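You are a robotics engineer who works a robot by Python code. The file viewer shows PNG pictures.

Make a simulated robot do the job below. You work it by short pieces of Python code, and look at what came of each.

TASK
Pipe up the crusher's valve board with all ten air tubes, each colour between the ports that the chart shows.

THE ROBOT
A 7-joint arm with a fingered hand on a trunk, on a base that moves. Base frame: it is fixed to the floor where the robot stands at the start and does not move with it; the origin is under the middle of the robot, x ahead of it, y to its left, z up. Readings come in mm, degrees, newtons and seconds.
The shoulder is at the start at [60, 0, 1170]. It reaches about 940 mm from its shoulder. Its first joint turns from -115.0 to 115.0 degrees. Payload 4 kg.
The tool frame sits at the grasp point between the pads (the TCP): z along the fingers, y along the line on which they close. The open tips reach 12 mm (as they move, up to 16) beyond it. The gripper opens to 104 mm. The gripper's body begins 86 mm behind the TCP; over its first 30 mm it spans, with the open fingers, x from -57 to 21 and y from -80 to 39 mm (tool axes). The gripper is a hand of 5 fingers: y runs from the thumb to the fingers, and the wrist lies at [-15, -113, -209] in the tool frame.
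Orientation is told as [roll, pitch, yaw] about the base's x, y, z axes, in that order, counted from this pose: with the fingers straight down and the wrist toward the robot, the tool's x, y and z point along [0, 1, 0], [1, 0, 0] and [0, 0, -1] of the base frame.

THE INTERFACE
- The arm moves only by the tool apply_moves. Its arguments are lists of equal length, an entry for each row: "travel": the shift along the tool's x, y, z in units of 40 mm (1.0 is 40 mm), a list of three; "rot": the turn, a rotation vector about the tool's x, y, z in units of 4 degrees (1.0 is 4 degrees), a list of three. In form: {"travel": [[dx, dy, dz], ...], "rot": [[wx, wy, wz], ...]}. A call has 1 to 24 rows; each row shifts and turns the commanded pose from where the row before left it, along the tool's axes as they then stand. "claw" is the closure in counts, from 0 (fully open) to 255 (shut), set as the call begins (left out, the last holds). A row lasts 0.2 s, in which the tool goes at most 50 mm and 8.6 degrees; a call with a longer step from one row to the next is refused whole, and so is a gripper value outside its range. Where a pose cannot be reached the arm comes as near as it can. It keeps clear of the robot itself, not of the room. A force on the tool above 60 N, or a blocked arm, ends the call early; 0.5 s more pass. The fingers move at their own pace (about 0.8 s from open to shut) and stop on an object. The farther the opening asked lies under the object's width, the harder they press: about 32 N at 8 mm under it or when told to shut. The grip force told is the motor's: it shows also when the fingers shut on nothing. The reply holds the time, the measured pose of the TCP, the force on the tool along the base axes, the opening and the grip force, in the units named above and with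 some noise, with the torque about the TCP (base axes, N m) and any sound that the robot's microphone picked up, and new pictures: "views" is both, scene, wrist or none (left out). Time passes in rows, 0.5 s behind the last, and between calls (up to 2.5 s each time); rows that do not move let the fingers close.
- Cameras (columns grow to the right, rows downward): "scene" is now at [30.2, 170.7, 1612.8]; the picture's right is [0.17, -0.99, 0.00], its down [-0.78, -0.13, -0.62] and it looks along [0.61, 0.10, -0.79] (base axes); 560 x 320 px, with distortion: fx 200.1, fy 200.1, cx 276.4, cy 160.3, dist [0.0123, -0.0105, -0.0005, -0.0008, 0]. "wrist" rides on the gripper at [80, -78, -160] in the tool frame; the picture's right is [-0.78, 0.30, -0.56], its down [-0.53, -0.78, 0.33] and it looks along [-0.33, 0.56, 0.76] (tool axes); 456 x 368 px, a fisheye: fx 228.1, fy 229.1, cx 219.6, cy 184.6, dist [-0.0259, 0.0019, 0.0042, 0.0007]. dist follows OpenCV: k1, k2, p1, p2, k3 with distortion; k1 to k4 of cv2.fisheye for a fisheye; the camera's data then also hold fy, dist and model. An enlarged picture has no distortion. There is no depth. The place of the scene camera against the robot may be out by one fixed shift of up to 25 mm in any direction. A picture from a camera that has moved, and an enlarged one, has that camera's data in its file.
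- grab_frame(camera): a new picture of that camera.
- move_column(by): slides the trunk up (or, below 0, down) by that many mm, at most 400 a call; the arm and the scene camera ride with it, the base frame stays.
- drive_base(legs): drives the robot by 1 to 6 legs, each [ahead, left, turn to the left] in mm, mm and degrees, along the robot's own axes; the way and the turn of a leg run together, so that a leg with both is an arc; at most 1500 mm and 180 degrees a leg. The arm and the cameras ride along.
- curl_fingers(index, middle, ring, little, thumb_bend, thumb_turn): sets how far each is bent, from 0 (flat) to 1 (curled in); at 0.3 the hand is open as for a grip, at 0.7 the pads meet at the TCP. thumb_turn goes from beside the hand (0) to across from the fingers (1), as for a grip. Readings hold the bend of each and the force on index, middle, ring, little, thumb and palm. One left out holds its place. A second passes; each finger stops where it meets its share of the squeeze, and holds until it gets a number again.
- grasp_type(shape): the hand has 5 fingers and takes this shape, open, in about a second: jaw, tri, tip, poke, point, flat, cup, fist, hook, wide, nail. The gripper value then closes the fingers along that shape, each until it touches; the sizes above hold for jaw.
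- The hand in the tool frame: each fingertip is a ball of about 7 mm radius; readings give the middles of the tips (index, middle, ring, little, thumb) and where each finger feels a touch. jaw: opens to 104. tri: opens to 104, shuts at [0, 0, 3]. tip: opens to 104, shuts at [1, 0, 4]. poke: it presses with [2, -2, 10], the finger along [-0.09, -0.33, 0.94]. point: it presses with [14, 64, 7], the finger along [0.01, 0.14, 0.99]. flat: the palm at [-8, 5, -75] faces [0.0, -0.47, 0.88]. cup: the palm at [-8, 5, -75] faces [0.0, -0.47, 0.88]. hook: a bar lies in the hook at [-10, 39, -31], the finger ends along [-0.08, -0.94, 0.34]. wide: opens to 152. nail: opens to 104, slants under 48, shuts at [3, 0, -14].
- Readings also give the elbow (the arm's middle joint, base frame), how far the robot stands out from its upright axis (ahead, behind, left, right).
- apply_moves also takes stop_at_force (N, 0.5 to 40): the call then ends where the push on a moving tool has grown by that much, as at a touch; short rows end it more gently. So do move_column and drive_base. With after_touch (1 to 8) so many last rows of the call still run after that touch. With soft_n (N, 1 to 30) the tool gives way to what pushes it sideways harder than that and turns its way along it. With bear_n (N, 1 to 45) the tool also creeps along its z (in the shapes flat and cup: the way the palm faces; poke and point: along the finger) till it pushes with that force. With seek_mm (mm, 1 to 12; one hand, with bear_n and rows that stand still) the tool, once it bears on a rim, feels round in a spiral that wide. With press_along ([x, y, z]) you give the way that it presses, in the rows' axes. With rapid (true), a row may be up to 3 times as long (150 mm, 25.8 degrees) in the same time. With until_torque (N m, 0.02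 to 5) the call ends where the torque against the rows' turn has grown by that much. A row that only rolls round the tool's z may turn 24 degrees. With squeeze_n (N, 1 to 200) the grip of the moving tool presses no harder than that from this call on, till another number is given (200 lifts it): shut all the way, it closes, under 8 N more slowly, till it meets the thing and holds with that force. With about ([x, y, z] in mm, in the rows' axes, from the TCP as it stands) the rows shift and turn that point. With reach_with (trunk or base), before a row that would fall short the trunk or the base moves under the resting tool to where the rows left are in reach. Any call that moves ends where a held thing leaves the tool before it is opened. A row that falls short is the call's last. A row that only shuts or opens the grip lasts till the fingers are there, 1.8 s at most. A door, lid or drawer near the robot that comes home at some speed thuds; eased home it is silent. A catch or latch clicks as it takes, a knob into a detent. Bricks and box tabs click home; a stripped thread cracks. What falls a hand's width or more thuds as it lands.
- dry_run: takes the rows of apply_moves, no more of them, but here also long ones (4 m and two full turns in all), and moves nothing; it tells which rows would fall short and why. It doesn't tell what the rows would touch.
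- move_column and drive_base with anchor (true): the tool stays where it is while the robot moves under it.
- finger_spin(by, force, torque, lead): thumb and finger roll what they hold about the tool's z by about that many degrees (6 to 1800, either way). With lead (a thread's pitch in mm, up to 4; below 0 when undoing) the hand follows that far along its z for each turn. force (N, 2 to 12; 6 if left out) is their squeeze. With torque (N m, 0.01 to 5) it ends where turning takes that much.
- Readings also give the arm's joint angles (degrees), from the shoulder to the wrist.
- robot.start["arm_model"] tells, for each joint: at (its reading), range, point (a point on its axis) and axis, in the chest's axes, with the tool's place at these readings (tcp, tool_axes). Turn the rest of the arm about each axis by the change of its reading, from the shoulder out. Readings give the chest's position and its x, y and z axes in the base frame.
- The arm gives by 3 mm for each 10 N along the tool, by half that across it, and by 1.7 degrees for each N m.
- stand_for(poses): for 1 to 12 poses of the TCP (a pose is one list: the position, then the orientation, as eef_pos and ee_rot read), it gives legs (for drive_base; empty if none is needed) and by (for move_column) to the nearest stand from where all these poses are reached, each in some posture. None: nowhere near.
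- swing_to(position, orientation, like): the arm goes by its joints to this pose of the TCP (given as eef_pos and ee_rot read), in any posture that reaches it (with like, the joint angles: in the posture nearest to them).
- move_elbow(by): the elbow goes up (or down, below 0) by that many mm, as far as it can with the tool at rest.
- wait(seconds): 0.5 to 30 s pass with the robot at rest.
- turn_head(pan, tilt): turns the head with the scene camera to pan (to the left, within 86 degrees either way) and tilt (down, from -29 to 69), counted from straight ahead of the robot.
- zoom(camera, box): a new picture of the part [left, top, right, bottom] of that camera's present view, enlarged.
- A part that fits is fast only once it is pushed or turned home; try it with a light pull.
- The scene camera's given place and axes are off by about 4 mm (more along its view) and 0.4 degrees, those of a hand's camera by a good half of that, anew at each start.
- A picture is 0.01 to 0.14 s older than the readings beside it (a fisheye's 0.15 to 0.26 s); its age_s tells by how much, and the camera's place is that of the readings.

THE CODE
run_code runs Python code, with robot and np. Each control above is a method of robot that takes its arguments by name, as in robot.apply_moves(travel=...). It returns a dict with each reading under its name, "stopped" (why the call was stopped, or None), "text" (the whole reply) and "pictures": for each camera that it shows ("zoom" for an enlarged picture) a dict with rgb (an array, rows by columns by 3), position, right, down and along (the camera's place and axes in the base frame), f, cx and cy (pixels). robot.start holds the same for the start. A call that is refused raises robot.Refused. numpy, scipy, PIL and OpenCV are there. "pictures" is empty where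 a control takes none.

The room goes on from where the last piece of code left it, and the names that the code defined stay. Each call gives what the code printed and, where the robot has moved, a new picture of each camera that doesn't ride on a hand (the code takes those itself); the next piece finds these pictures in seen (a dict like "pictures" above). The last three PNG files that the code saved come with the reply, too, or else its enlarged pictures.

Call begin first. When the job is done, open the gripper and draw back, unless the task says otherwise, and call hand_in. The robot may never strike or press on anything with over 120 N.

Request:
begin()

```text
The code runs in /workdir/runs/start0.
clock: 0.0
eef_pos: [195.3, 346.3, 1110.8]
ee_rot: [-0.1, 0.0, 0.0]
contact_force: [0.3, 0.0, 0.2]
wrist_torque: [-0.01, 0.02, 0.01]
gripper_width: 103.7
gripper_force: 0.2
shape: jaw
bend: [0.3, 0.3, 0.3, 0.3, 0.3, 0.97]
finger forces: [0.1, 0.1, 0.0, 0.0, 0.0, 0.1]
fingertips: [[6.2, 58.0, 2.4], [-10.9, 58.5, 4.5], [-27.7, 58.6, 0.0], [-42.2, 57.1, -19.0], [-0.3, -59.1, 2.3]]
joint angles: [-81.8, 6.6, 4.6, 117.7, -43.8, 61.4, 110.1]
elbow: [66.1, 41.0, 1520.2]
trunk travel left (down, up): [-750.0, 240.0]
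robot x, y, heading: [-3.2, 4.3, -0.2]
stands out: [276.0, 276.0, 383.0, 276.0]
chest position: [0.2, 0.5, 1169.9]
chest axes: [[1.0, 0.0, -0.0001], [0.0, 1.0, -0.0015], [0.0001, 0.0015, 1.0]]
head pan, tilt: [9.8, 52.0]
at 0 s; pictures: scene
```

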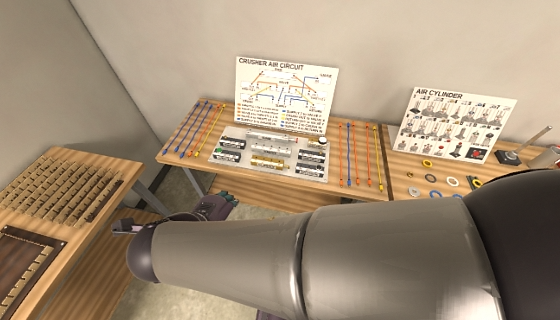

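```python
print(robot.start.keys())
print(robot.start['arm_model'])
for k,v in robot.start['pictures'].items():
    print(k,{a:b for a,b in v.items() if a!='rgb'})
from PIL import Image
def save(p,name,s=1):
    im=Image.fromarray(p['rgb'] if isinstance(p,dict) else p)
    if s!=1: im=im.resize((int(im.width*s),int(im.height*s)),Image.LANCZOS)
    im.save(name)
z=robot.zoom(camera='scene',box=[225,50,345,140]); p=z['pictures']['zoom']; print(p['rgb'].shape, {a:b for a,b in p.items() if a!='rgb'}); save(p,'chart.png',2)
z=robot.zoom(camera='scene',box=[205,115,345,195]); p=z['pictures']['zoom']; save(p,'board.png',2)
z=robot.zoom(camera='scene',box=[150,80,410,220]); p=z['pictures']['zoom']; save(p,'all.png',2)
```

```text
dict_keys(['stopped', 'text', 'clock', 'eef_pos', 'ee_rot', 'contact_force', 'wrist_torque', 'gripper_width', 'gripper_force', 'shape', 'bend', 'finger forces', 'fingertips', 'joint angles', 'elbow', 'trunk travel left (down, up)', 'robot x, y, heading', 'stands out', 'chest position', 'chest axes', 'head pan, tilt', 'pictures', 'arm_model'])
{'at': [-81.76, 6.62, 4.64, 117.71, -43.82, 61.39, 110.1], 'range': [[-112.0, 112.0], [-18.0, 155.0], [-147.0, 147.0], [2.0, 152.0], [-164.0, 164.0], [-115.0, 115.0], [-172.0, 172.0]], 'point': [[59.8, -1.6, -99.9], [59.8, -1.7, 0.1], [61.6, 10.1, 104.4], [65.6, 37.7, 347.8], [70.9, 130.1, 284.8], [82.1, 326.6, 151.0], [124.2, 326.7, 95.1]], 'axis': [[0.0001, 0.0015, -1.0], [-0.9897, 0.1434, 0.0001], [0.0164, 0.1126, 0.9935], [-0.9979, 0.0634, 0.0093], [0.0472, 0.8255, -0.5625], [-0.75, -0.3426, -0.5658], [0.6018, 0.0016, -0.7986]], 'slides': [False, False, False, False, False, False, False], 'tcp': [195.6, 342.0, -58.2], 'tool_axes': [[0.0, 1.0, 0.0019], [1.0, 0.0, 0.0], [0.0, 0.0019, -1.0]]}
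scene {'position': array([  30.2,  170.7, 1612.8]), 'right': array([ 0.1694, -0.9855,  0.0014]), 'down': array([-0.7766, -0.1344, -0.6155]), 'along': array([ 0.6068,  0.1032, -0.7882]), 'f': 200.1, 'cx': 276.4, 'cy': 160.3, 'fy': 200.1, 'dist': array([ 0.0123, -0.0105, -0.0005, -0.0008,  0.    ]), 'model': 'radial', 'age_s': 0.015}
wrist {'position': array([ 118.4,  424.4, 1269.6]), 'right': array([ 0.296 , -0.7757,  0.5573]), 'down': array([-0.7764, -0.5353, -0.3327]), 'along': array([ 0.5564, -0.3343, -0.7607]), 'f': 228.1, 'cx': 219.6, 'cy': 184.6, 'fy': 229.1, 'dist': array([-0.0259,  0.0019,  0.0042,  0.0007]), 'model': 'fisheye', 'age_s': 0.206}
(318, 560, 3) {'position': array([  30.2,  170.7, 1612.8]), 'right': array([ 0.1694, -0.9855,  0.0014]), 'down': array([-0.7766, -0.1344, -0.6155]), 'along': array([ 0.6068,  0.1032, -0.7882]), 'f': 710.4, 'cx': 249.3, 'cy': 390.1, 'age_s': 0.015}
at 0 s; pictures: chart.png, board.png, all.png
```

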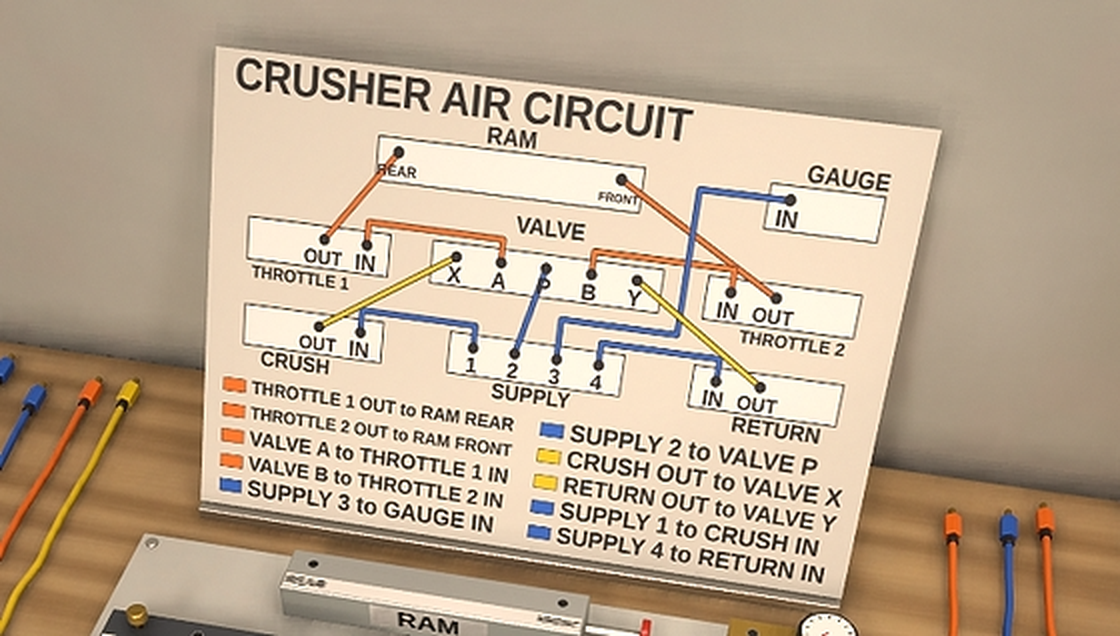

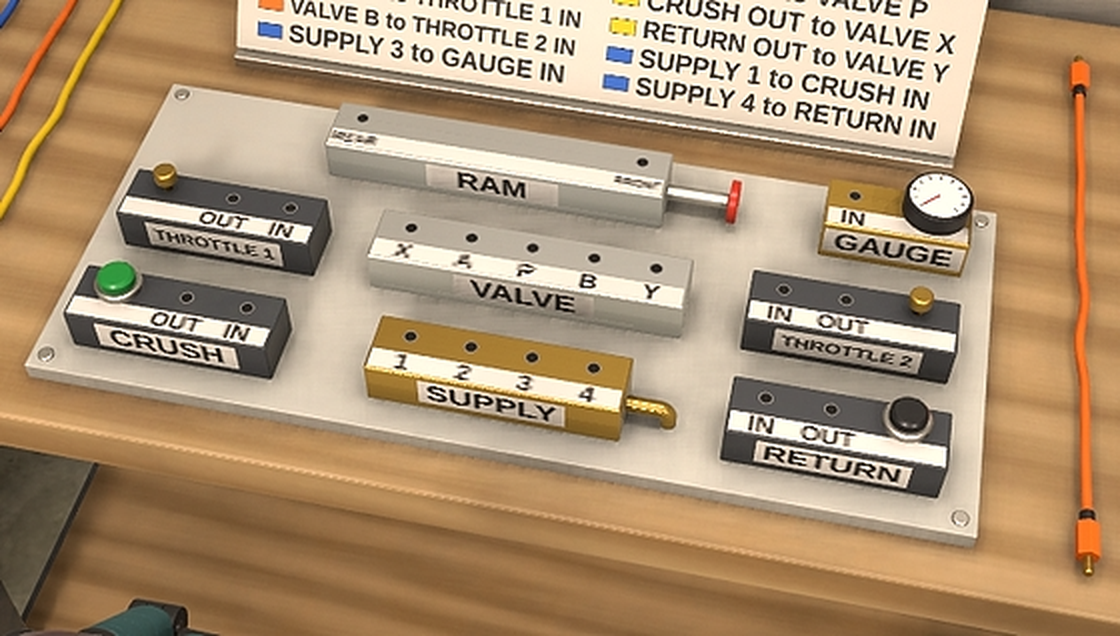

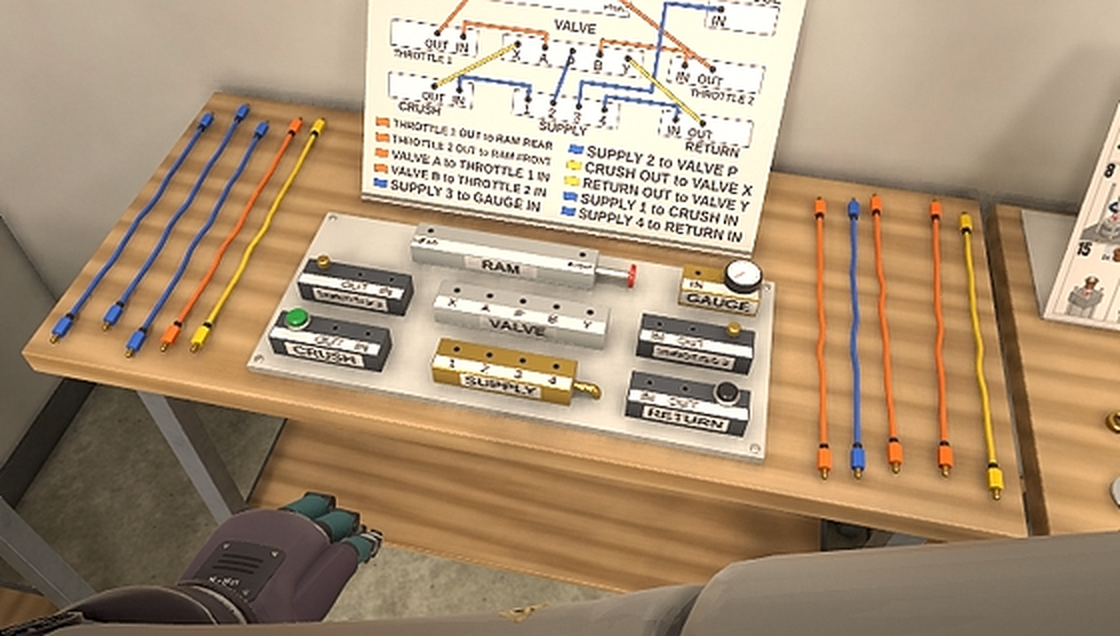

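```python
z=robot.zoom(camera='scene',box=[335,165,395,199]); p=z['pictures']['zoom']; save(p,'a.png',2)
z=robot.zoom(camera='scene',box=[155,135,215,169]); p=z['pictures']['zoom']; save(p,'b.png',2)
z=robot.grab_frame(camera='wrist'); p=z['pictures']['wrist']; save(p,'c.png',2)
print(z['text'])
```

```text
taken
at 0 s; pictures: a.png, b.png, c.png
```

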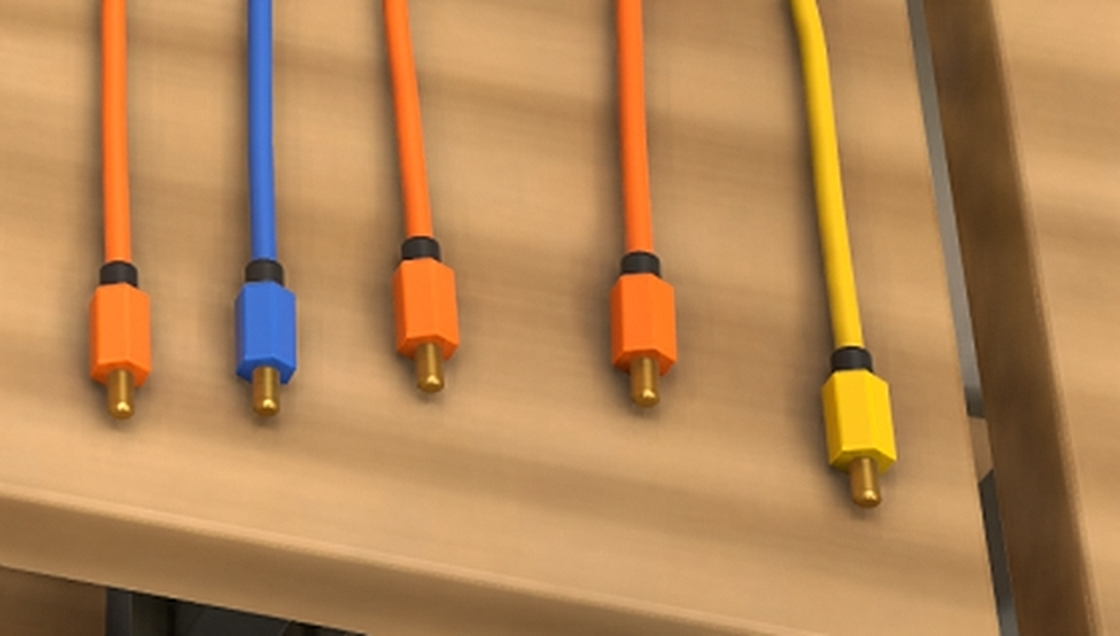

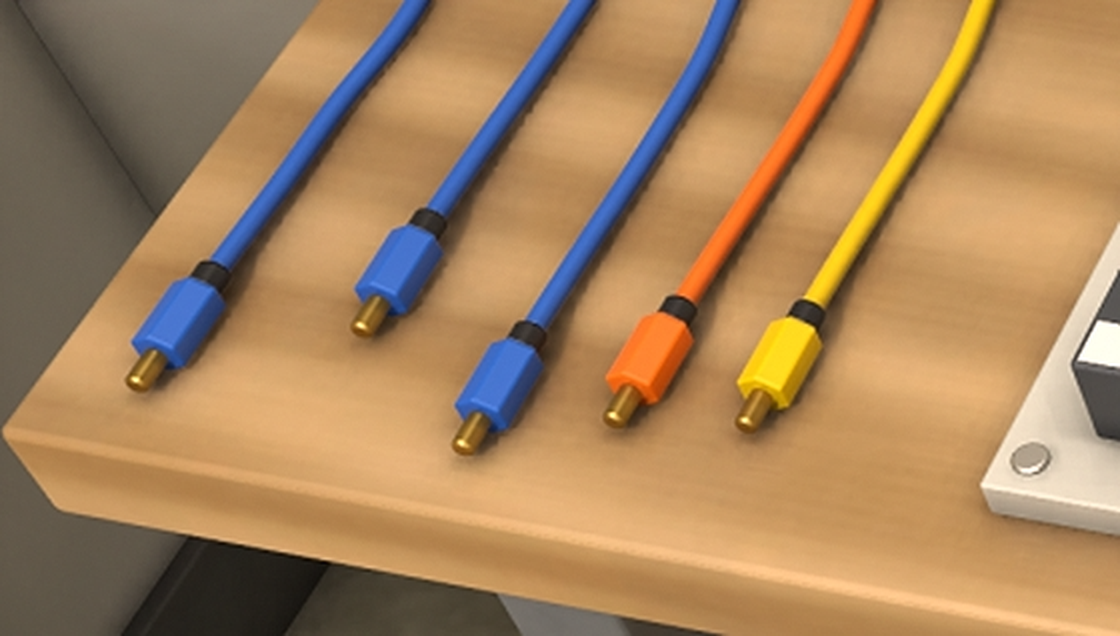

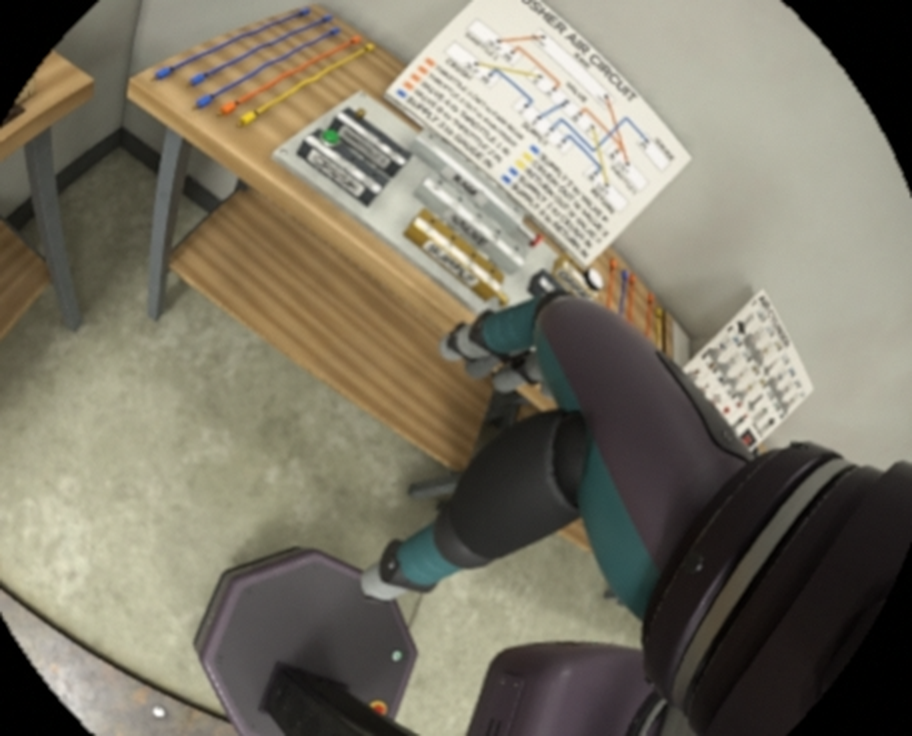

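```python
import cv2, json, pickle
from scipy.spatial.transform import Rotation as Rot
np.set_printoptions(precision=2,suppress=True,linewidth=170)
def ray(p,u,v):
    if p.get('model')=='fisheye':
        K=np.array([[p['f'],0,p['cx']],[0,p['fy'],p['cy']],[0,0,1]])
        x,y=cv2.fisheye.undistortPoints(np.array([[[u,v]]],float),K,np.array(p['dist'],float))[0,0]
    elif p.get('model')=='radial':
        K=np.array([[p['f'],0,p['cx']],[0,p['fy'],p['cy']],[0,0,1]])
        x,y=cv2.undistortPoints(np.array([[[u,v]]],float),K,np.array(p['dist'],float))[0,0]
    else:
        x,y=(u-p['cx'])/p['f'],(v-p['cy'])/p['f']
    d=x*p['right']+y*p['down']+p['along']
    return np.array(p['position'],float),d/np.linalg.norm(d)
def proj(p,X):
    X=np.atleast_2d(np.array(X,float))-p['position']
    c=np.stack([X@p['right'],X@p['down'],X@p['along']],1)
    if p.get('model')=='fisheye':
        r=np.hypot(c[:,0],c[:,1]); th=np.arctan2(r,c[:,2]); k=p['dist']
        td=th*(1+k[0]*th**2+k[1]*th**4+k[2]*th**6+k[3]*th**8)
        o=np.stack([p['cx']+p['f']*td*c[:,0]/r,p['cy']+p['fy']*td*c[:,1]/r],1)
    elif p.get('model')=='radial':
        K=np.array([[p['f'],0,p['cx']],[0,p['fy'],p['cy']],[0,0,1]])
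        o=cv2.projectPoints(c,np.zeros(3),np.zeros(3),K,np.array(p['dist'],float))[0][:,0]
    else:
        o=np.stack([p['cx']+p['f']*c[:,0]/c[:,2],p['cy']+p['f']*c[:,1]/c[:,2]],1)
    return o[0] if len(o)==1 else o
def onz(p,u,v,z):
    o,d=ray(p,u,v); return o+d*(z-o[2])/d[2]
def tri(rays):
    A=np.zeros((3,3));b=np.zeros(3)
    for o,d in rays:
        M=np.eye(3)-np.outer(d,d);A+=M;b+=M@o
    X=np.linalg.solve(A,b)
    return X,[float(np.linalg.norm(np.cross(X-o,d))) for o,d in rays]
def zoom(cam,box): return robot.zoom(camera=cam,box=[float(b) for b in box])['pictures']['zoom']
def grab(cam): return robot.grab_frame(camera=cam)['pictures'][cam]
s1=zoom('scene',[205,115,345,195])
w1=zoom('wrist',[130,40,310,170]); save(w1,'c.png',2); print({a:b for a,b in w1.items() if a!='rgb'},w1['rgb'].shape)
```

```text
{'position': array([ 118.4,  424.4, 1269.6]), 'right': array([ 0.3 , -0.78,  0.56]), 'down': array([-0.78, -0.54, -0.33]), 'along': array([ 0.56, -0.33, -0.76]), 'f': 457.9, 'cx': 226.6, 'cy': 425.0, 'age_s': 0.206} (456, 456, 3)
at 0 s; pictures: c.png
```

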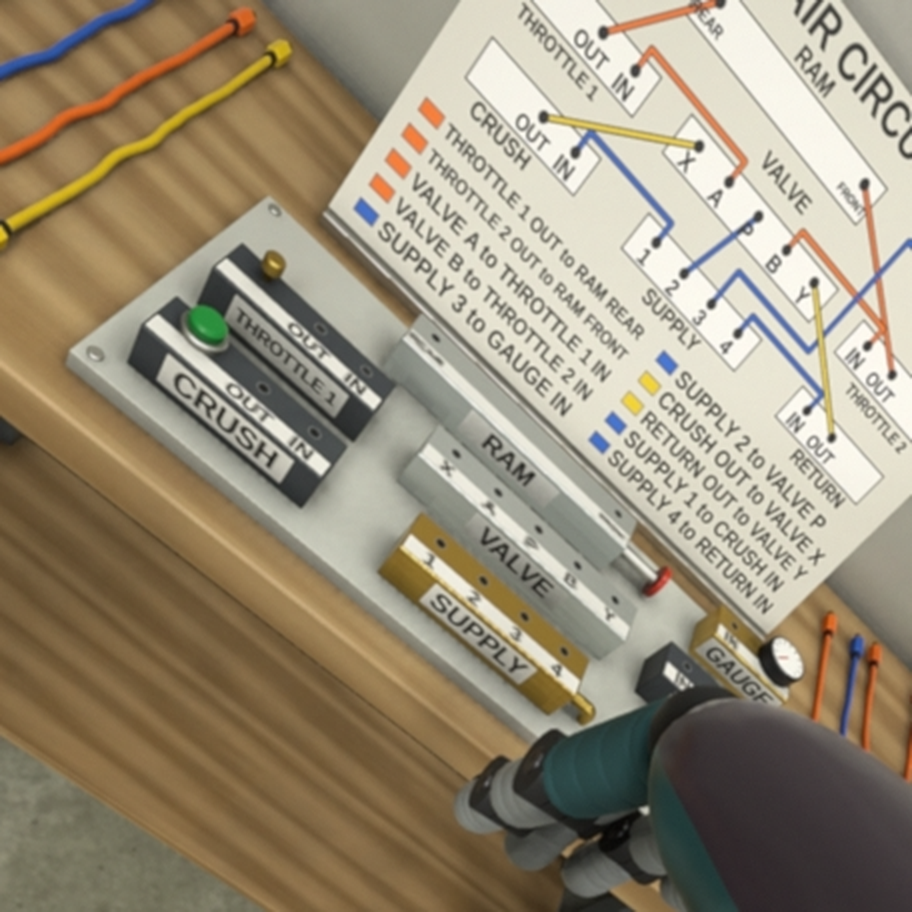

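```python
pairs={'S1':((410,336),(440,542)),'S4':((593,368),(565,651)),'X':((411,228),(456,453)),'Y':((656,268),(612,597)),'Cin':((247,308),(314,433)),'Cout':((187,297),(263,387)),'T1out':((233,198),(320,327)),'rear':((362,118),(435,338)),'front':((642,162),(618,513)),'G':((855,195),(735,625)),'cornerNL':((26,365),(68,351)),'cornerFL':((174,85),(268,197))}
for k,(a,b) in pairs.items():
    X,e=tri([ray(s1,a[0]/2,a[1]/2),ray(w1,b[0]/2,b[1]/2)]);print(k,X,np.round(e,1))
```

```text
S1 [562.44 349.74 916.52] [5.2 5.2]
S4 [559.69 246.44 914.7 ] [4.3 4.3]
X [642.88 367.28 914.99] [6.4 6.4]
Y [644.3  222.5  908.01] [4.3 4.3]
Cin [563.19 442.54 919.52] [6.7 6.7]
Cout [564.65 477.59 920.28] [7. 7.]
T1out [646.36 475.75 916.75] [7.6 7.6]
rear [729.22 417.71 913.33] [8.2 8.2]
front [724.74 241.4  910.89] [6. 6.]
G [721.53 111.   909.22] [5. 5.]
cornerNL [519.72 561.75 895.41] [7.8 7.8]
cornerFL [767.37 557.16 884.37] [9.8 9.8]
at 0 s; pictures: none, as the robot has not moved
```

```python
Z3=[0,0,0]
def still(n=1,**k): return robot.apply_moves(travel=[Z3]*n,rot=[Z3]*n,**k)
for sh in ['tri','nail','tip']:
    r=robot.grasp_type(shape=sh); print(sh,'open',r['fingertips'],r['bend'],r['gripper_width'])
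    for c in [128,190,255]:
        r=still(2,claw=c); print(sh,c,r['fingertips'],r['bend'],r['gripper_width'])
    w=grab('wrist'); save(w,sh+'.png',2)
print(r['text'])
```

```text
tri open [[7.6, 58.1, 3.0], [-8.9, 59.6, 4.9], [-24.9, -8.3, -50.1], [-36.3, -9.6, -54.9], [-0.3, -59.1, 2.3]] [0.31, 0.3, 0.92, 0.92, 0.3, 0.97] 102.0
tri 128 [[9.3, 32.8, 3.2], [-8.3, 33.1, 4.1], [-25.2, -7.3, -54.9], [-36.1, -8.8, -61.8], [-0.3, -32.6, 3.3]] [0.5, 0.5, 0.95, 0.96, 0.5, 1.0] 51.1
tri 190 [[9.4, 20.3, 4.3], [-8.9, 20.0, 3.5], [-25.2, -7.3, -54.9], [-36.1, -8.8, -61.8], [-0.2, -21.1, 2.3]] [0.6, 0.6, 0.95, 0.96, 0.61, 1.0] 25.2
tri 255 [[9.0, 1.7, 3.3], [-10.5, -0.3, 1.0], [-24.6, -6.9, -60.0], [-36.0, -7.4, -65.8], [1.5, 3.1, -0.1]] [0.71, 0.73, 0.98, 0.99, 0.73, 1.0] 0.0
nail open [[3.0, 51.6, 5.2], [-8.9, -4.8, -45.1], [-25.4, -7.3, -57.3], [-37.1, -7.8, -64.0], [-0.6, -51.5, 4.3]] [0.34, 0.92, 0.96, 0.98, 0.32, 1.0] 96.0
nail 128 [[2.3, 22.3, -10.0], [-9.5, -4.2, -50.4], [-25.3, -6.9, -58.8], [-35.2, -7.0, -66.2], [1.0, -22.6, -13.0]] [0.68, 0.95, 0.97, 0.99, 0.4, 1.0] 35.8
nail 190 [[1.7, 19.6, -13.6], [-9.1, -3.9, -46.8], [-25.1, -6.6, -56.9], [-36.3, -8.6, -61.7], [2.1, -20.9, -16.3]] [0.71, 0.93, 0.95, 0.96, 0.5, 1.0] 26.1
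nail 255 [[4.0, 2.4, -13.7], [-8.0, -4.3, -49.9], [-24.6, -6.7, -59.0], [-36.2, -7.7, -64.6], [2.9, -7.2, -14.8]] [0.77, 0.95, 0.97, 0.98, 0.5, 1.0] 0.0
tip open [[-0.4, 54.1, 4.1], [-8.9, -4.0, -48.8], [-25.0, -6.5, -55.9], [-35.4, -9.1, -63.3], [1.2, -55.9, 2.7]] [0.34, 0.93, 0.96, 0.97, 0.33, 0.97] 93.3
tip 128 [[0.2, 32.6, 3.9], [-9.4, -3.1, -47.5], [-24.6, -6.8, -54.9], [-37.5, -8.5, -60.7], [0.8, -34.0, 2.5]] [0.5, 0.93, 0.95, 0.96, 0.5, 1.0] 51.5
tip 190 [[-0.4, 19.9, 3.9], [-9.0, -4.1, -46.9], [-24.6, -6.8, -54.9], [-35.6, -7.9, -62.3], [0.2, -21.1, 1.7]] [0.59, 0.93, 0.95, 0.96, 0.6, 1.0] 24.7
tip 255 [[1.7, 3.0, 4.0], [-9.4, -3.6, -54.2], [-24.9, -7.1, -61.2], [-35.8, -8.0, -66.5], [-2.6, -4.3, 3.2]] [0.7, 0.97, 0.99, 1.0, 0.7, 1.0] 0.0
clock: 18.6
eef_pos: [195.2, 343.8, 1112.5]
ee_rot: [-0.1, 0.0, 0.0]
contact_force: [-0.6, -0.2, 0.7]
mean force: [0.12, -0.08, 0.09]
wrist_torque: [0.0, 0.03, 0.03]
gripper_width: 0.0
gripper_force: 32.2
shape: tip
bend: [0.7, 0.97, 0.99, 1.0, 0.7, 1.0]
finger forces: [0.0, 0.1, 0.0, 0.1, 0.0, 0.0]
fingertips: [[1.7, 3.0, 4.0], [-9.4, -3.6, -54.2], [-24.9, -7.1, -61.2], [-35.8, -8.0, -66.5], [-2.6, -4.3, 3.2]]
joint angles: [-81.7, 6.5, 4.6, 117.7, -43.8, 61.5, 110.0]
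elbow: [66.4, 38.5, 1514.8]
joints allow a turn about the tool's z of: [130.0, -50.0]
trunk travel left (down, up): [-750.0, 240.0]
robot x, y, heading: [-3.2, 4.3, -0.2]
stands out: [276.0, 276.0, 383.0, 276.0]
chest position: [0.1, 0.5, 1169.9]
chest axes: [[1.0, 0.0, -0.0001], [0.0, 1.0, -0.0015], [0.0001, 0.0015, 1.0]]
head pan, tilt: [9.8, 52.0]
at 19 s; pictures: scene, tri.png, nail.png, tip.png
```

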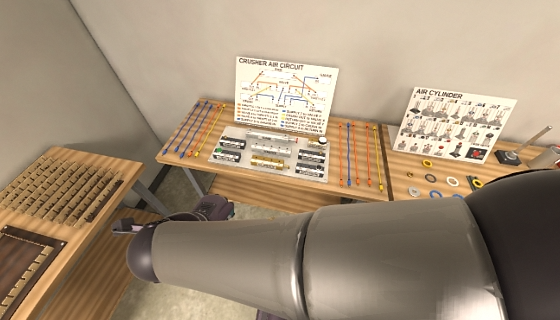

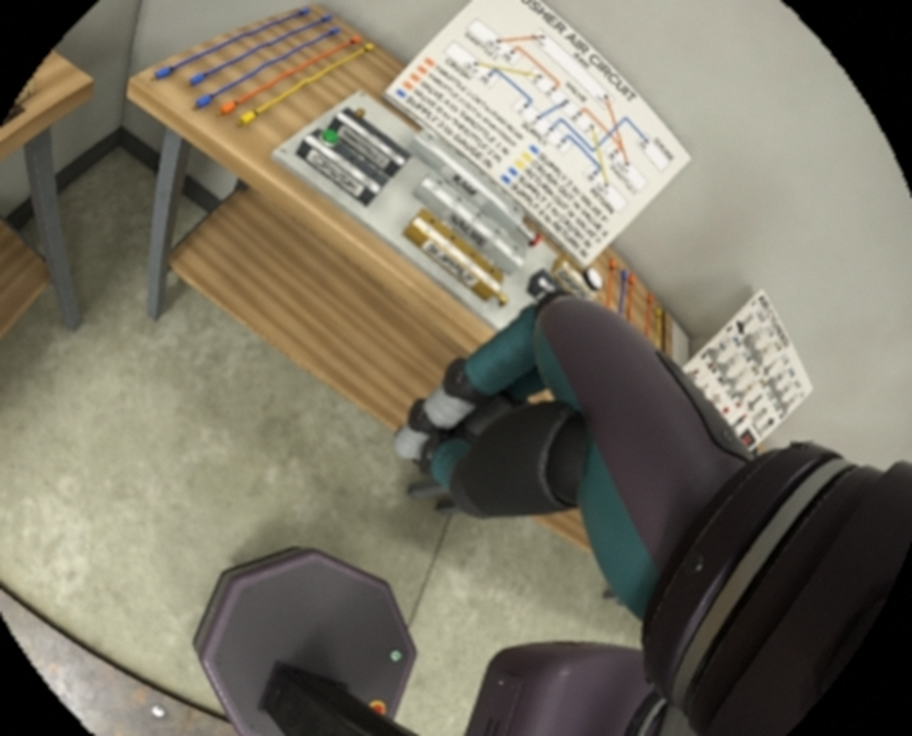

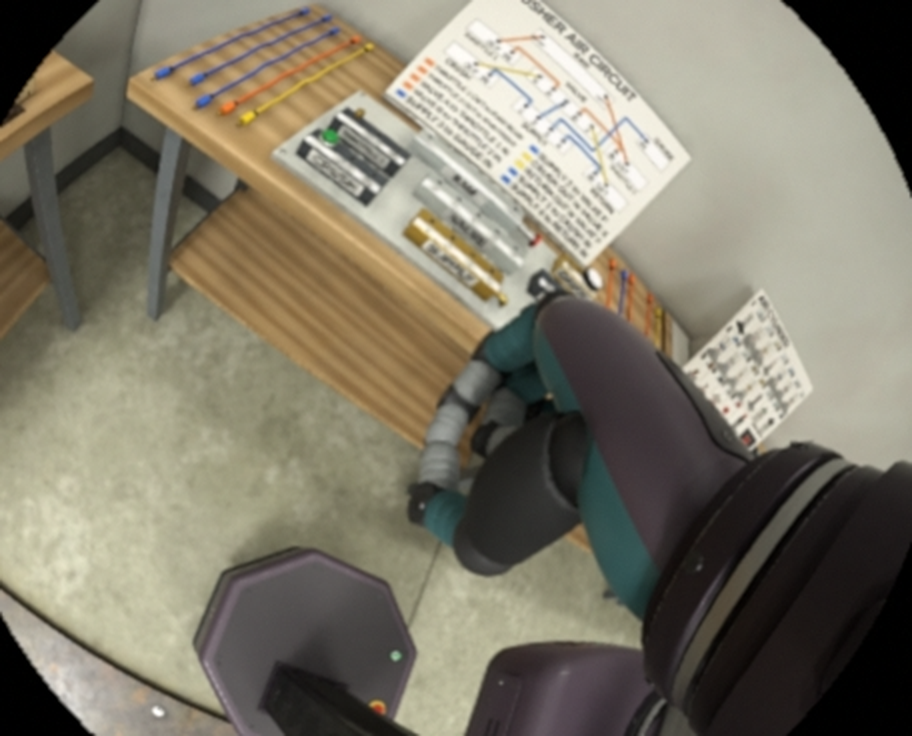

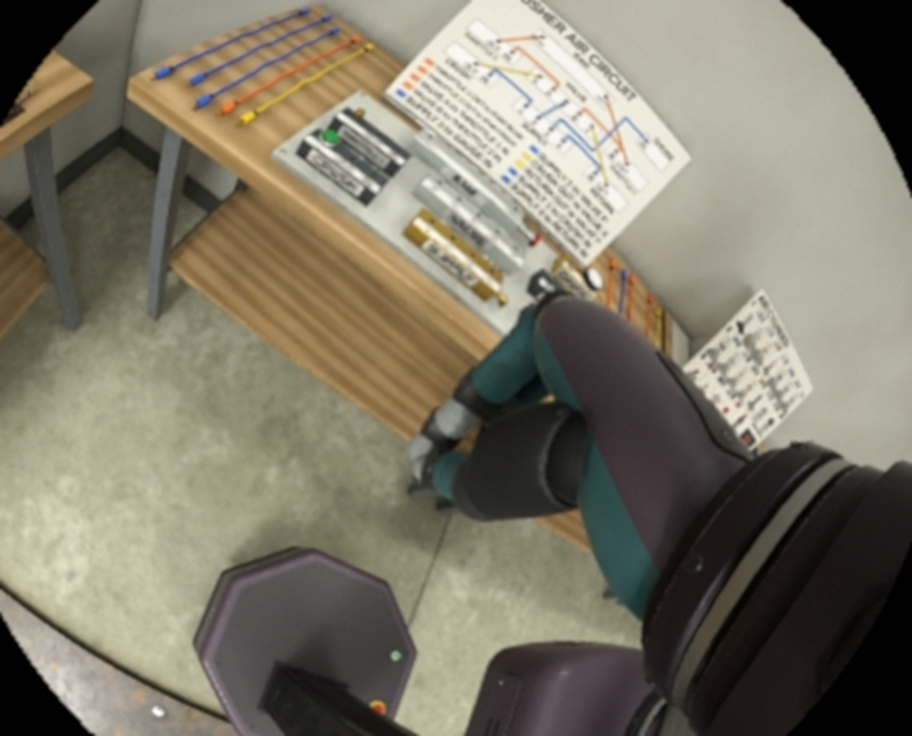

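```python
AM=robot.start['arm_model']
R0=np.array([[0,1,0],[1,0,0],[0,0,-1]],float).T
def rpy2R(r): return Rot.from_euler('xyz',r,degrees=True).as_matrix()@R0
def R2rpy(R): return Rot.from_matrix(R@R0.T).as_euler('xyz',degrees=True)
def rv(v): return Rot.from_rotvec(np.radians(v)).as_matrix()
def Rx(a): return rv([a,0,0])
def Ry(a): return rv([0,a,0])
def Rz(a): return rv([0,0,a])
def unit(v): v=np.array(v,float); return v/np.linalg.norm(v)
QA=np.array(AM['at']);QP=np.array(AM['point']);QX=np.array([unit(a) for a in AM['axis']]);QR=np.array(AM['range'])
T0p=np.array(AM['tcp']);T0R=Rot.from_matrix(np.array(AM['tool_axes']).T).as_matrix()
def rodr(a,t):
    K=np.array([[0,-a[2],a[1]],[a[2],0,-a[0]],[-a[1],a[0],0]]);return np.eye(3)+np.sin(t)*K+(1-np.cos(t))*K@K
def fk(q):
    R=np.eye(3);t=np.zeros(3);P=[];A=[]
    for i in range(7):
        P.append(R@QP[i]+t);A.append(R@QX[i])
        Ri=rodr(QX[i],np.radians(q[i]-QA[i]));ti=QP[i]-Ri@QP[i]
        t=R@ti+t;R=R@Ri
    return R@T0p+t,R@T0R,np.array(P),np.array(A)
def ik(p,R,q0,it=60,cen=0.0):
    q=np.array(q0,float);mid=QR.mean(1);half=(QR[:,1]-QR[:,0])/2
    for _ in range(it):
        pp,RR,P,A=fk(q)
        e=np.r_[(p-pp)/300,Rot.from_matrix(R@RR.T).as_rotvec()]
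        if np.linalg.norm(e)<1e-4 and cen==0:break
        J=np.vstack([np.cross(A,pp-P).T/300,A.T])
        Jp=J.T@np.linalg.inv(J@J.T+1e-3*np.eye(6))
        dq=Jp@e
        if cen: dq+=(np.eye(7)-np.linalg.pinv(J)@J)@(-cen*((q-mid)/half)**3)
        n=np.abs(dq).max()
        if n>0.3:dq*=0.3/n
        q=np.clip(q+np.degrees(dq),QR[:,0],QR[:,1])
    pp,RR,P,A=fk(q)
    return q,np.linalg.norm(p-pp),np.degrees(np.linalg.norm(Rot.from_matrix(R@RR.T).as_rotvec()))
S={}
def upd(r):
    if 'eef_pos' in r:
        S['r']=r;S['p']=np.array(r['eef_pos'],float);S['R']=rpy2R(r['ee_rot']);S['q']=np.array(r['joint angles'])
    if r.get('stopped'): print('STOPPED:',r['stopped'])
    return r
def brief(r=None):
    r=r or S['r']
    print('t',r['clock'],'p',r['eef_pos'],'rot',r['ee_rot'],'F',r.get('mean force',r['contact_force']),'w',r['gripper_width'],'q',r['joint angles'])
upd(r)
def rows_to(p0,R0_,wps,step=40,rstep=7):
    tr=[];ro=[];p=p0.copy();R=R0_.copy()
    for (p1,R1) in wps:
        p1=np.array(p1,float); R1=R if R1 is None else R1
        w=Rot.from_matrix(R.T@R1).as_rotvec()
        n=max(1,int(np.ceil(max(np.linalg.norm(p1-p)/step,np.degrees(np.linalg.norm(w))/rstep))))
        d=(p1-p)/n
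        for i in range(n):
            tr.append((R.T@d/40).tolist());ro.append((np.degrees(w)/n/4).tolist())
            R=R@Rot.from_rotvec(w/n).as_matrix()
        p=p1
    return tr,ro
def path(wps,step=40,rstep=7,**k):
    tr,ro=rows_to(S['p'],S['R'],wps,step,rstep)
    for i in range(0,len(tr),24):
        r=upd(robot.apply_moves(travel=tr[i:i+24],rot=ro[i:i+24],**k))
        k.pop('claw',None)
        if r['stopped']:break
    return r
def goto(p,R=None,**k): return path([(p,R)],**k)
def still(n=1,**k): return upd(robot.apply_moves(travel=[Z3]*n,rot=[Z3]*n,**k))
def dry(wps):
    tr,ro=rows_to(S['p'],S['R'],wps,60,15)
    if len(tr)>24: tr,ro=rows_to(S['p'],S['R'],wps,200,40)
    return robot.dry_run(travel=tr,rot=ro)['text']
pp,RR,P,A=fk(np.zeros(7));print(pp,RR,P,A,sep='\n')
print(T0R.T@(QP[5]-T0p),T0R.T@(QP[6]-T0p),T0R.T@QX[6])
```

```text
[ 95.    11.75 935.45]
[[ 0.  -0.8  0.6]
 [ 1.  -0.  -0. ]
 [ 0.   0.6  0.8]]
[[ 59.8   -1.6  -99.9 ]
 [ 59.84  -1.75   0.1 ]
 [ 59.82  -1.99 105.08]
 [ 59.81  -2.33 350.07]
 [ 59.84  -2.51 462.03]
 [ 59.76  -2.89 700.02]
 [ 59.76  -2.98 770.  ]]
[[ 0.  0. -1.]
 [ 0.  1.  0.]
 [-0. -0.  1.]
 [ 0.  1.  0.]
 [ 0. -0.  1.]
 [ 0.  1.  0.]
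 [-0. -0.  1.]]
[ -15.   -113.5  -209.23] [ -15.01  -71.4  -153.33] [0.  0.6 0.8]
at 19 s; pictures: none, as the robot has not moved
```

```python
r=upd(robot.turn_head(pan=50,tilt=55)); save(r['pictures']['scene'],'a.png',2); pl=r['pictures']['scene']
r=upd(robot.turn_head(pan=20,tilt=45)); save(r['pictures']['scene'],'b.png',2); pm=r['pictures']['scene']
print(pl['position'],pm['position'])
for nm,uv in {'tableNL':(23,353),'tableFL':(217,92),'tableNR':(1025,537),'tableFR':(975,200)}.items():
    pass
sa=zoom('scene',[150,60,450,230]); save(sa,'c.png',2)
```

```text
[  -3.7  221.9 1608.1] [  33.9  189.5 1624.2]
at 23 s; pictures: scene, a.png, b.png, c.png
```

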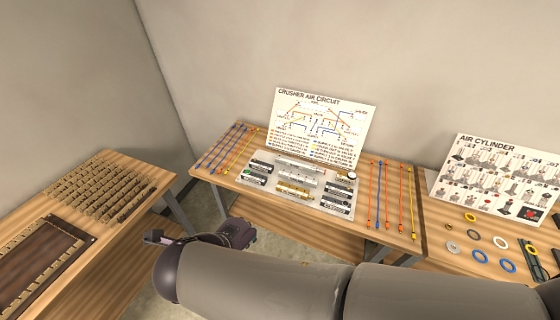

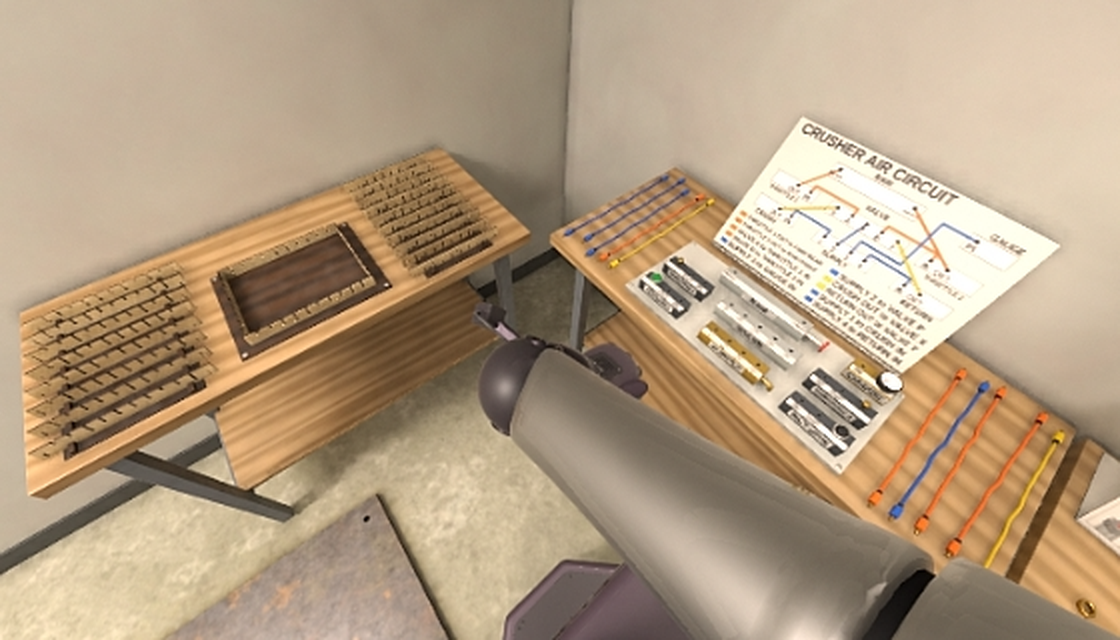

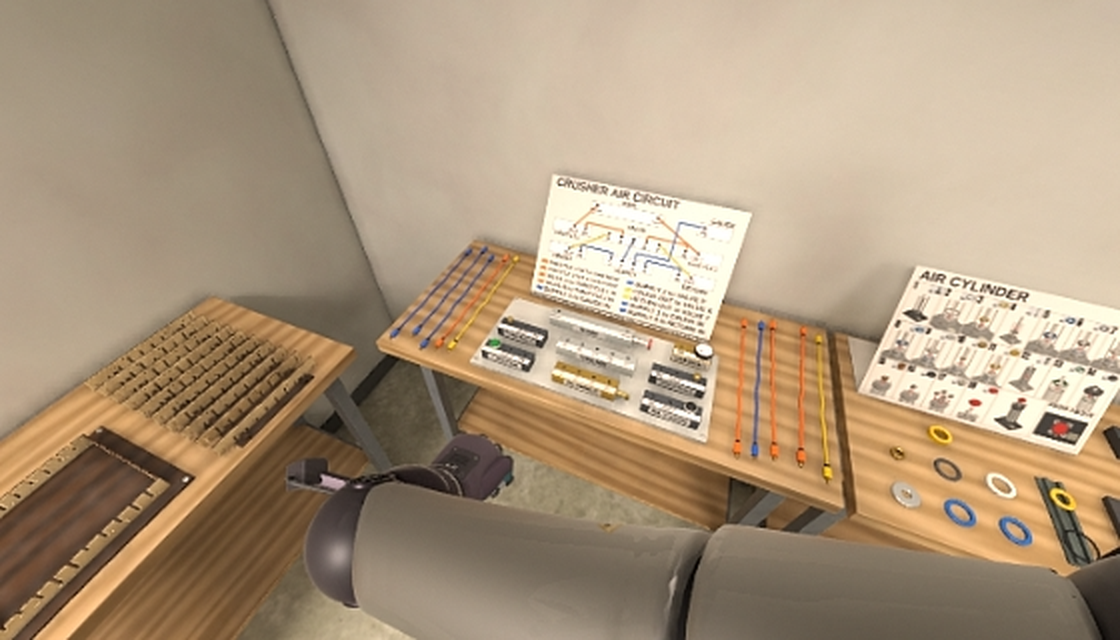

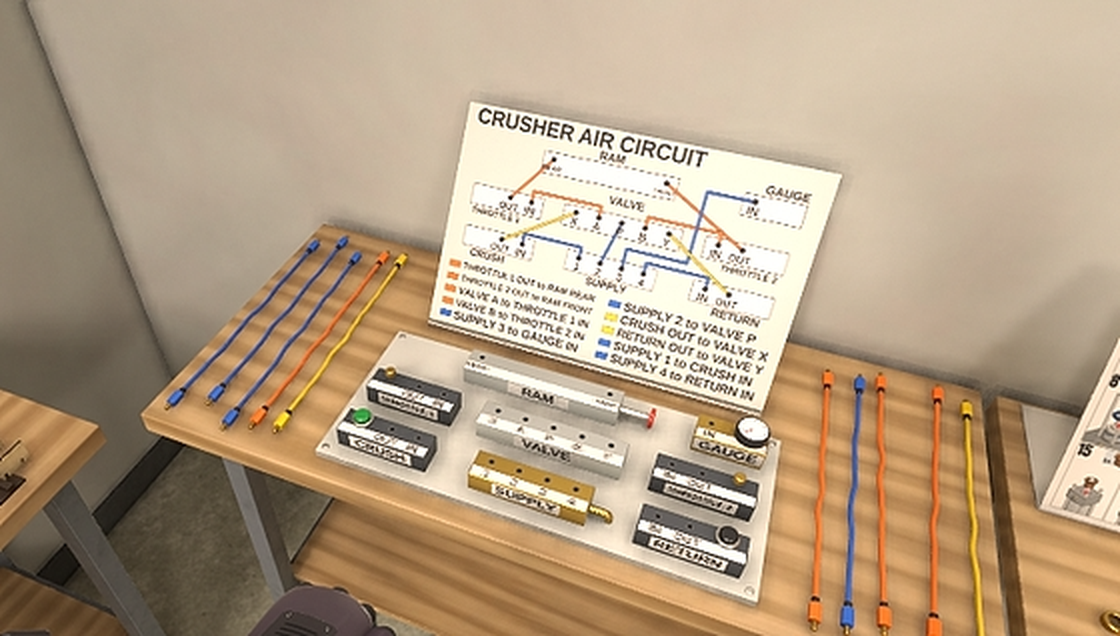

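```python
for nm,uv in {'tableNL':(142,414),'tableFL':(324,224),'tableFR':(980,388),'left table corner':(105,436),'chartBL':(429,322),'chartBR':(762,410),'b1n':(175,397),'b1f':(314,245),'y1n':(283,418),'y1f':(401,261),'o2n':(815,610),'o2f':(828,378),'y2f':(968,408)}.items():
    print(nm,onz(sa,uv[0]/2,uv[1]/2,880))
for nm,uv,z in [('ltNL',(30,493),880),('ltNR',(530,233),880),('plate',(378,495),0),('plate2',(445,640),0),('plate3',(165,640),0),('leg',(292,515),0),('wallcorner',(563,255),0)]:
    print(nm,onz(pl,uv[0]/2,uv[1]/2,z))
s0=robot.start['pictures']['scene'];w0=robot.start['pictures']['wrist']
print('chartTL',tri([ray(sa,471/2,102/2),ray(w0,505/2,-35/2)]))
print('chartTR',tri([ray(sa,842/2,174/2),ray(w0,691/2,157/2)]))
print('chartBR',tri([ray(sa,762/2,410/2),ray(w0,587/2,262/2)]))
print('chartBL',tri([ray(sa,429/2,322/2),ray(w0,386/2,92/2)]))
```

```text
tableNL [509.89 827.48 880.  ]
tableFL [991.45 810.85 880.  ]
tableFR [ 947.7  -226.77  880.  ]
left table corner [461.58 848.26 880.  ]
chartBL [813.64 539.27 880.  ]
chartBR [801.78  52.37 880.  ]
b1n [551.18 804.98 880.  ]
b1f [929.67 797.12 880.  ]
y1n [568.26 647.66 880.  ]
y1f [939.19 640.66 880.  ]
o2n [523.4  -25.32 880.  ]
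o2f [895.86 -29.17 880.  ]
y2f [ 900.96 -207.56  880.  ]
ltNL [-597.79  911.3   880.  ]
ltNR [458.59 863.26 880.  ]
plate [-293.69  891.54   -0.  ]
plate2 [-325.77  361.45    0.  ]
plate3 [-1007.9    924.89     0.  ]
leg [-563.83 1029.78    0.  ]
wallcorner [1048.86 1383.55    0.  ]
chartTL (array([ 971.57,  526.17, 1153.56]), [4.674291293497481, 4.674291293497086])
chartTR (array([ 964.93,   37.75, 1141.69]), [5.89131976023287, 5.891319760233145])
chartBR (array([797.17,  52.27, 882.92]), [1.3585844605616961, 1.3585844605616442])
chartBL (array([791.42, 523.95, 894.39]), [8.195667391055489, 8.195667391055391])
at 23 s; pictures: none, as the robot has not moved
```

```python
r=upd(robot.drive_base(legs=[[100,220,0]])); print(r['text'])
r=upd(robot.turn_head(pan=0,tilt=55))
```

```text
clock: 27.4
eef_pos: [300.5, 556.3, 1110.4]
ee_rot: [-0.1, 0.0, -0.3]
contact_force: [0.0, -0.2, -0.6]
wrist_torque: [-0.01, 0.01, 0.01]
gripper_width: 0.0
gripper_force: 32.2
shape: tip
bend: [0.72, 0.93, 0.95, 0.96, 0.7, 1.0]
finger forces: [0.0, 0.0, 0.1, 0.0, 0.0, 0.1]
fingertips: [[2.8, -5.3, 1.0], [-9.9, -2.6, -48.3], [-24.6, -7.0, -55.1], [-35.6, -8.3, -61.9], [-6.9, 1.4, 0.6]]
joint angles: [-81.7, 6.5, 4.7, 117.8, -43.8, 61.5, 110.0]
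elbow: [169.8, 247.9, 1517.6]
trunk travel left (down, up): [-750.0, 240.0]
robot x, y, heading: [101.5, 212.5, -0.2]
stands out: [276.0, 276.0, 382.0, 276.0]
chest position: [101.5, 216.1, 1170.3]
chest axes: [[1.0, -0.0058, -0.0002], [0.0058, 1.0, -0.0017], [0.0002, 0.0017, 1.0]]
head pan, tilt: [20.1, 45.1]
at 29 s; pictures: scene
```

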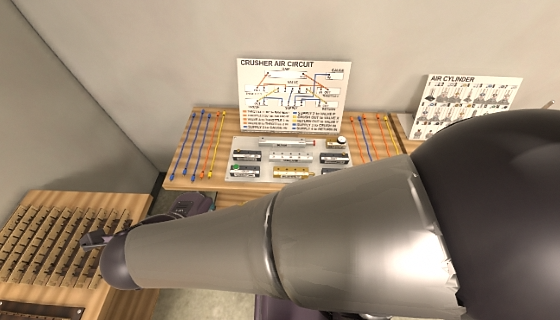

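```python
still(2,claw=190)
R=rpy2R([0,0,0])
print(dry([([520,330,1100],R)]))
r=goto([520,330,1100],R); brief(); print(r['elbow'])
w=grab('wrist'); save(w,'a.png',2)
```

```text
every row is in reach
fingertips at the last pose, as now bent (base frame): [[539.0, 330.0, 1096.0], [516.0, 321.0, 1147.0], [512.0, 305.0, 1155.0], [511.0, 294.0, 1162.0], [498.0, 330.0, 1097.0]]
t 35.2 p [517.6, 330.3, 1096.0] rot [-0.1, 0.0, -0.2] F [-0.1, 0.4, -1.5] w 24.7 q [-51.6, -2.8, -27.7, 130.2, -42.0, 23.0, 58.2]
[149.9, 201.3, 1520.6]
at 35 s; pictures: scene, a.png
```

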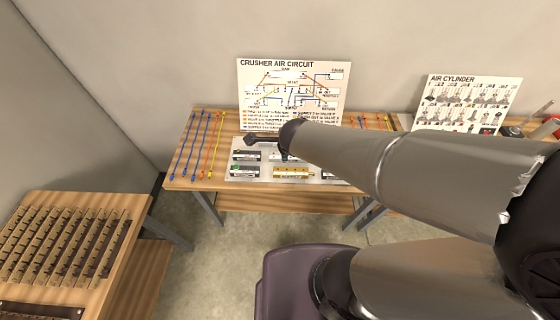

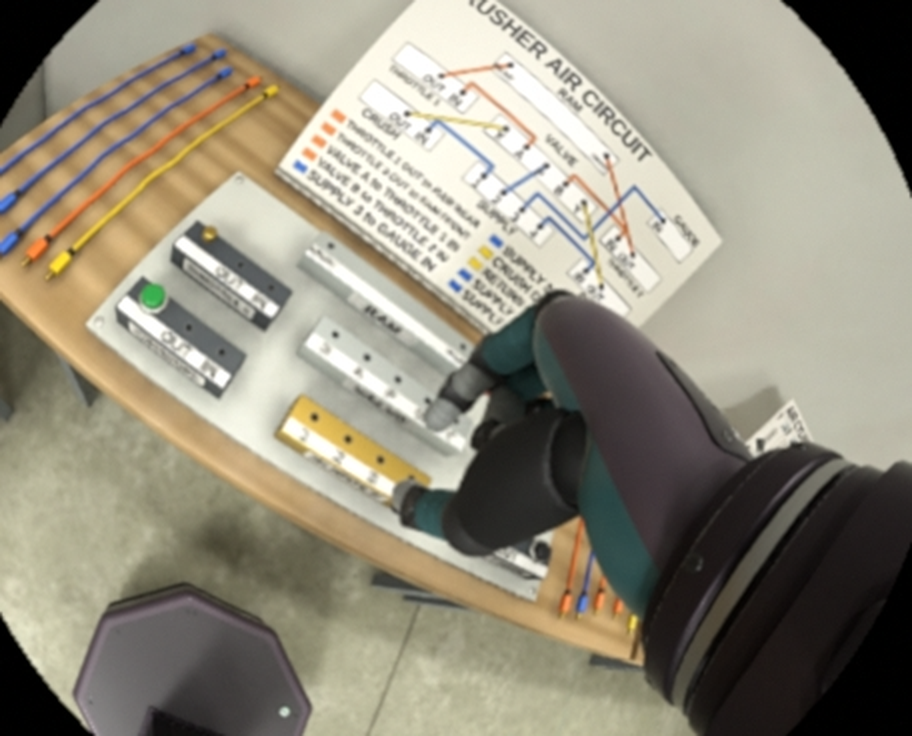

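```python
ports={'S1':[562,350],'S2':[561,315],'S3':[560,281],'S4':[560,246],'X':[643,367],'A':[643,331],'P':[643,295],'B':[643,259],'Y':[644,222],
'Cin':[563,442],'Cout':[564,477],'T1in':[645,440],'T1out':[646,475],'rear':[728,417],'front':[725,241],'G':[721,111]}
for k,uv in {'T2in':(784,289),'T2out':(846,299),'Rin':(766,398),'Rout':(831,409),'Y_':(656,268),'S4_':(593,368),'G_':(855,195)}.items(): print(k,onz(s1,uv[0]/2,uv[1]/2,912))
def zoom_at(cam,X,half,ref=None):
    ref=ref or grab(cam); u,v=proj(ref,X); H,W=ref['rgb'].shape[:2]
    hx=half*(W/H if cam=='scene' else 1)
    u=np.clip(u,hx,W-hx);v=np.clip(v,half,H-half)
    return zoom(cam,[u-hx,v-half,u+hx,v+half])
def mark(p,pts,s=2,col=(255,0,0)):
    im=cv2.resize(np.ascontiguousarray(p['rgb']),None,fx=s,fy=s,interpolation=cv2.INTER_CUBIC)
    items=pts.items() if isinstance(pts,dict) else [('',x) for x in pts]
    for k,X in items:
        if (np.array(X)-p['position'])@p['along']<=0: continue
        u,v=(proj(p,X)+0.5)*s-0.5
        if abs(u)<5000 and abs(v)<5000:
            cv2.drawMarker(im,(int(round(u)),int(round(v))),col,cv2.MARKER_CROSS,9,1)
            if k: cv2.putText(im,str(k),(int(u)+6,int(v)-6),0,0.45,col,1)
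    return im
def fine(p,R,n=2,tol=0.7):
    for i in range(n):
        if np.linalg.norm(S['p']-p)<tol and np.degrees(Rot.from_matrix(S['R'].T@R).magnitude())<0.4:break
        goto(p,R)
r=goto([600,330,1020],rpy2R([0,0,0]));brief();still(2);brief()
w=grab('wrist');z=zoom_at('wrist',[620,400,915],70,w);save(mark(z,{k:v+[915] for k,v in ports.items()}),'a.png')
z=zoom_at('wrist',[563,442,915],20,w);save(mark(z,{k:v+[915] for k,v in ports.items()}),'b.png');print(z['f'])
```

```text
T2in [642.31 149.52 912.  ]
T2out [640.83 113.67 912.  ]
Rin [562.08 152.33 912.  ]
Rout [560.66 116.68 912.  ]
Y_ [645.68 224.72 912.  ]
S4_ [566.43 249.14 912.  ]
G_ [724.75 113.61 912.  ]
t 36.4 p [599.9, 327.5, 1023.9] rot [-0.1, 0.2, 0.4] F [1.2, 0.2, 0.0] w 24.8 q [-37.3, 20.2, -22.7, 120.8, -29.5, 5.8, 46.0]
t 37.7 p [600.1, 327.6, 1024.1] rot [-0.1, 0.2, 0.4] F [-0.12, -0.1, 0.25] w 24.8 q [-37.5, 20.2, -23.0, 120.8, -29.5, 5.7, 46.1]
1479.2
at 38 s; pictures: scene, a.png, b.png
```

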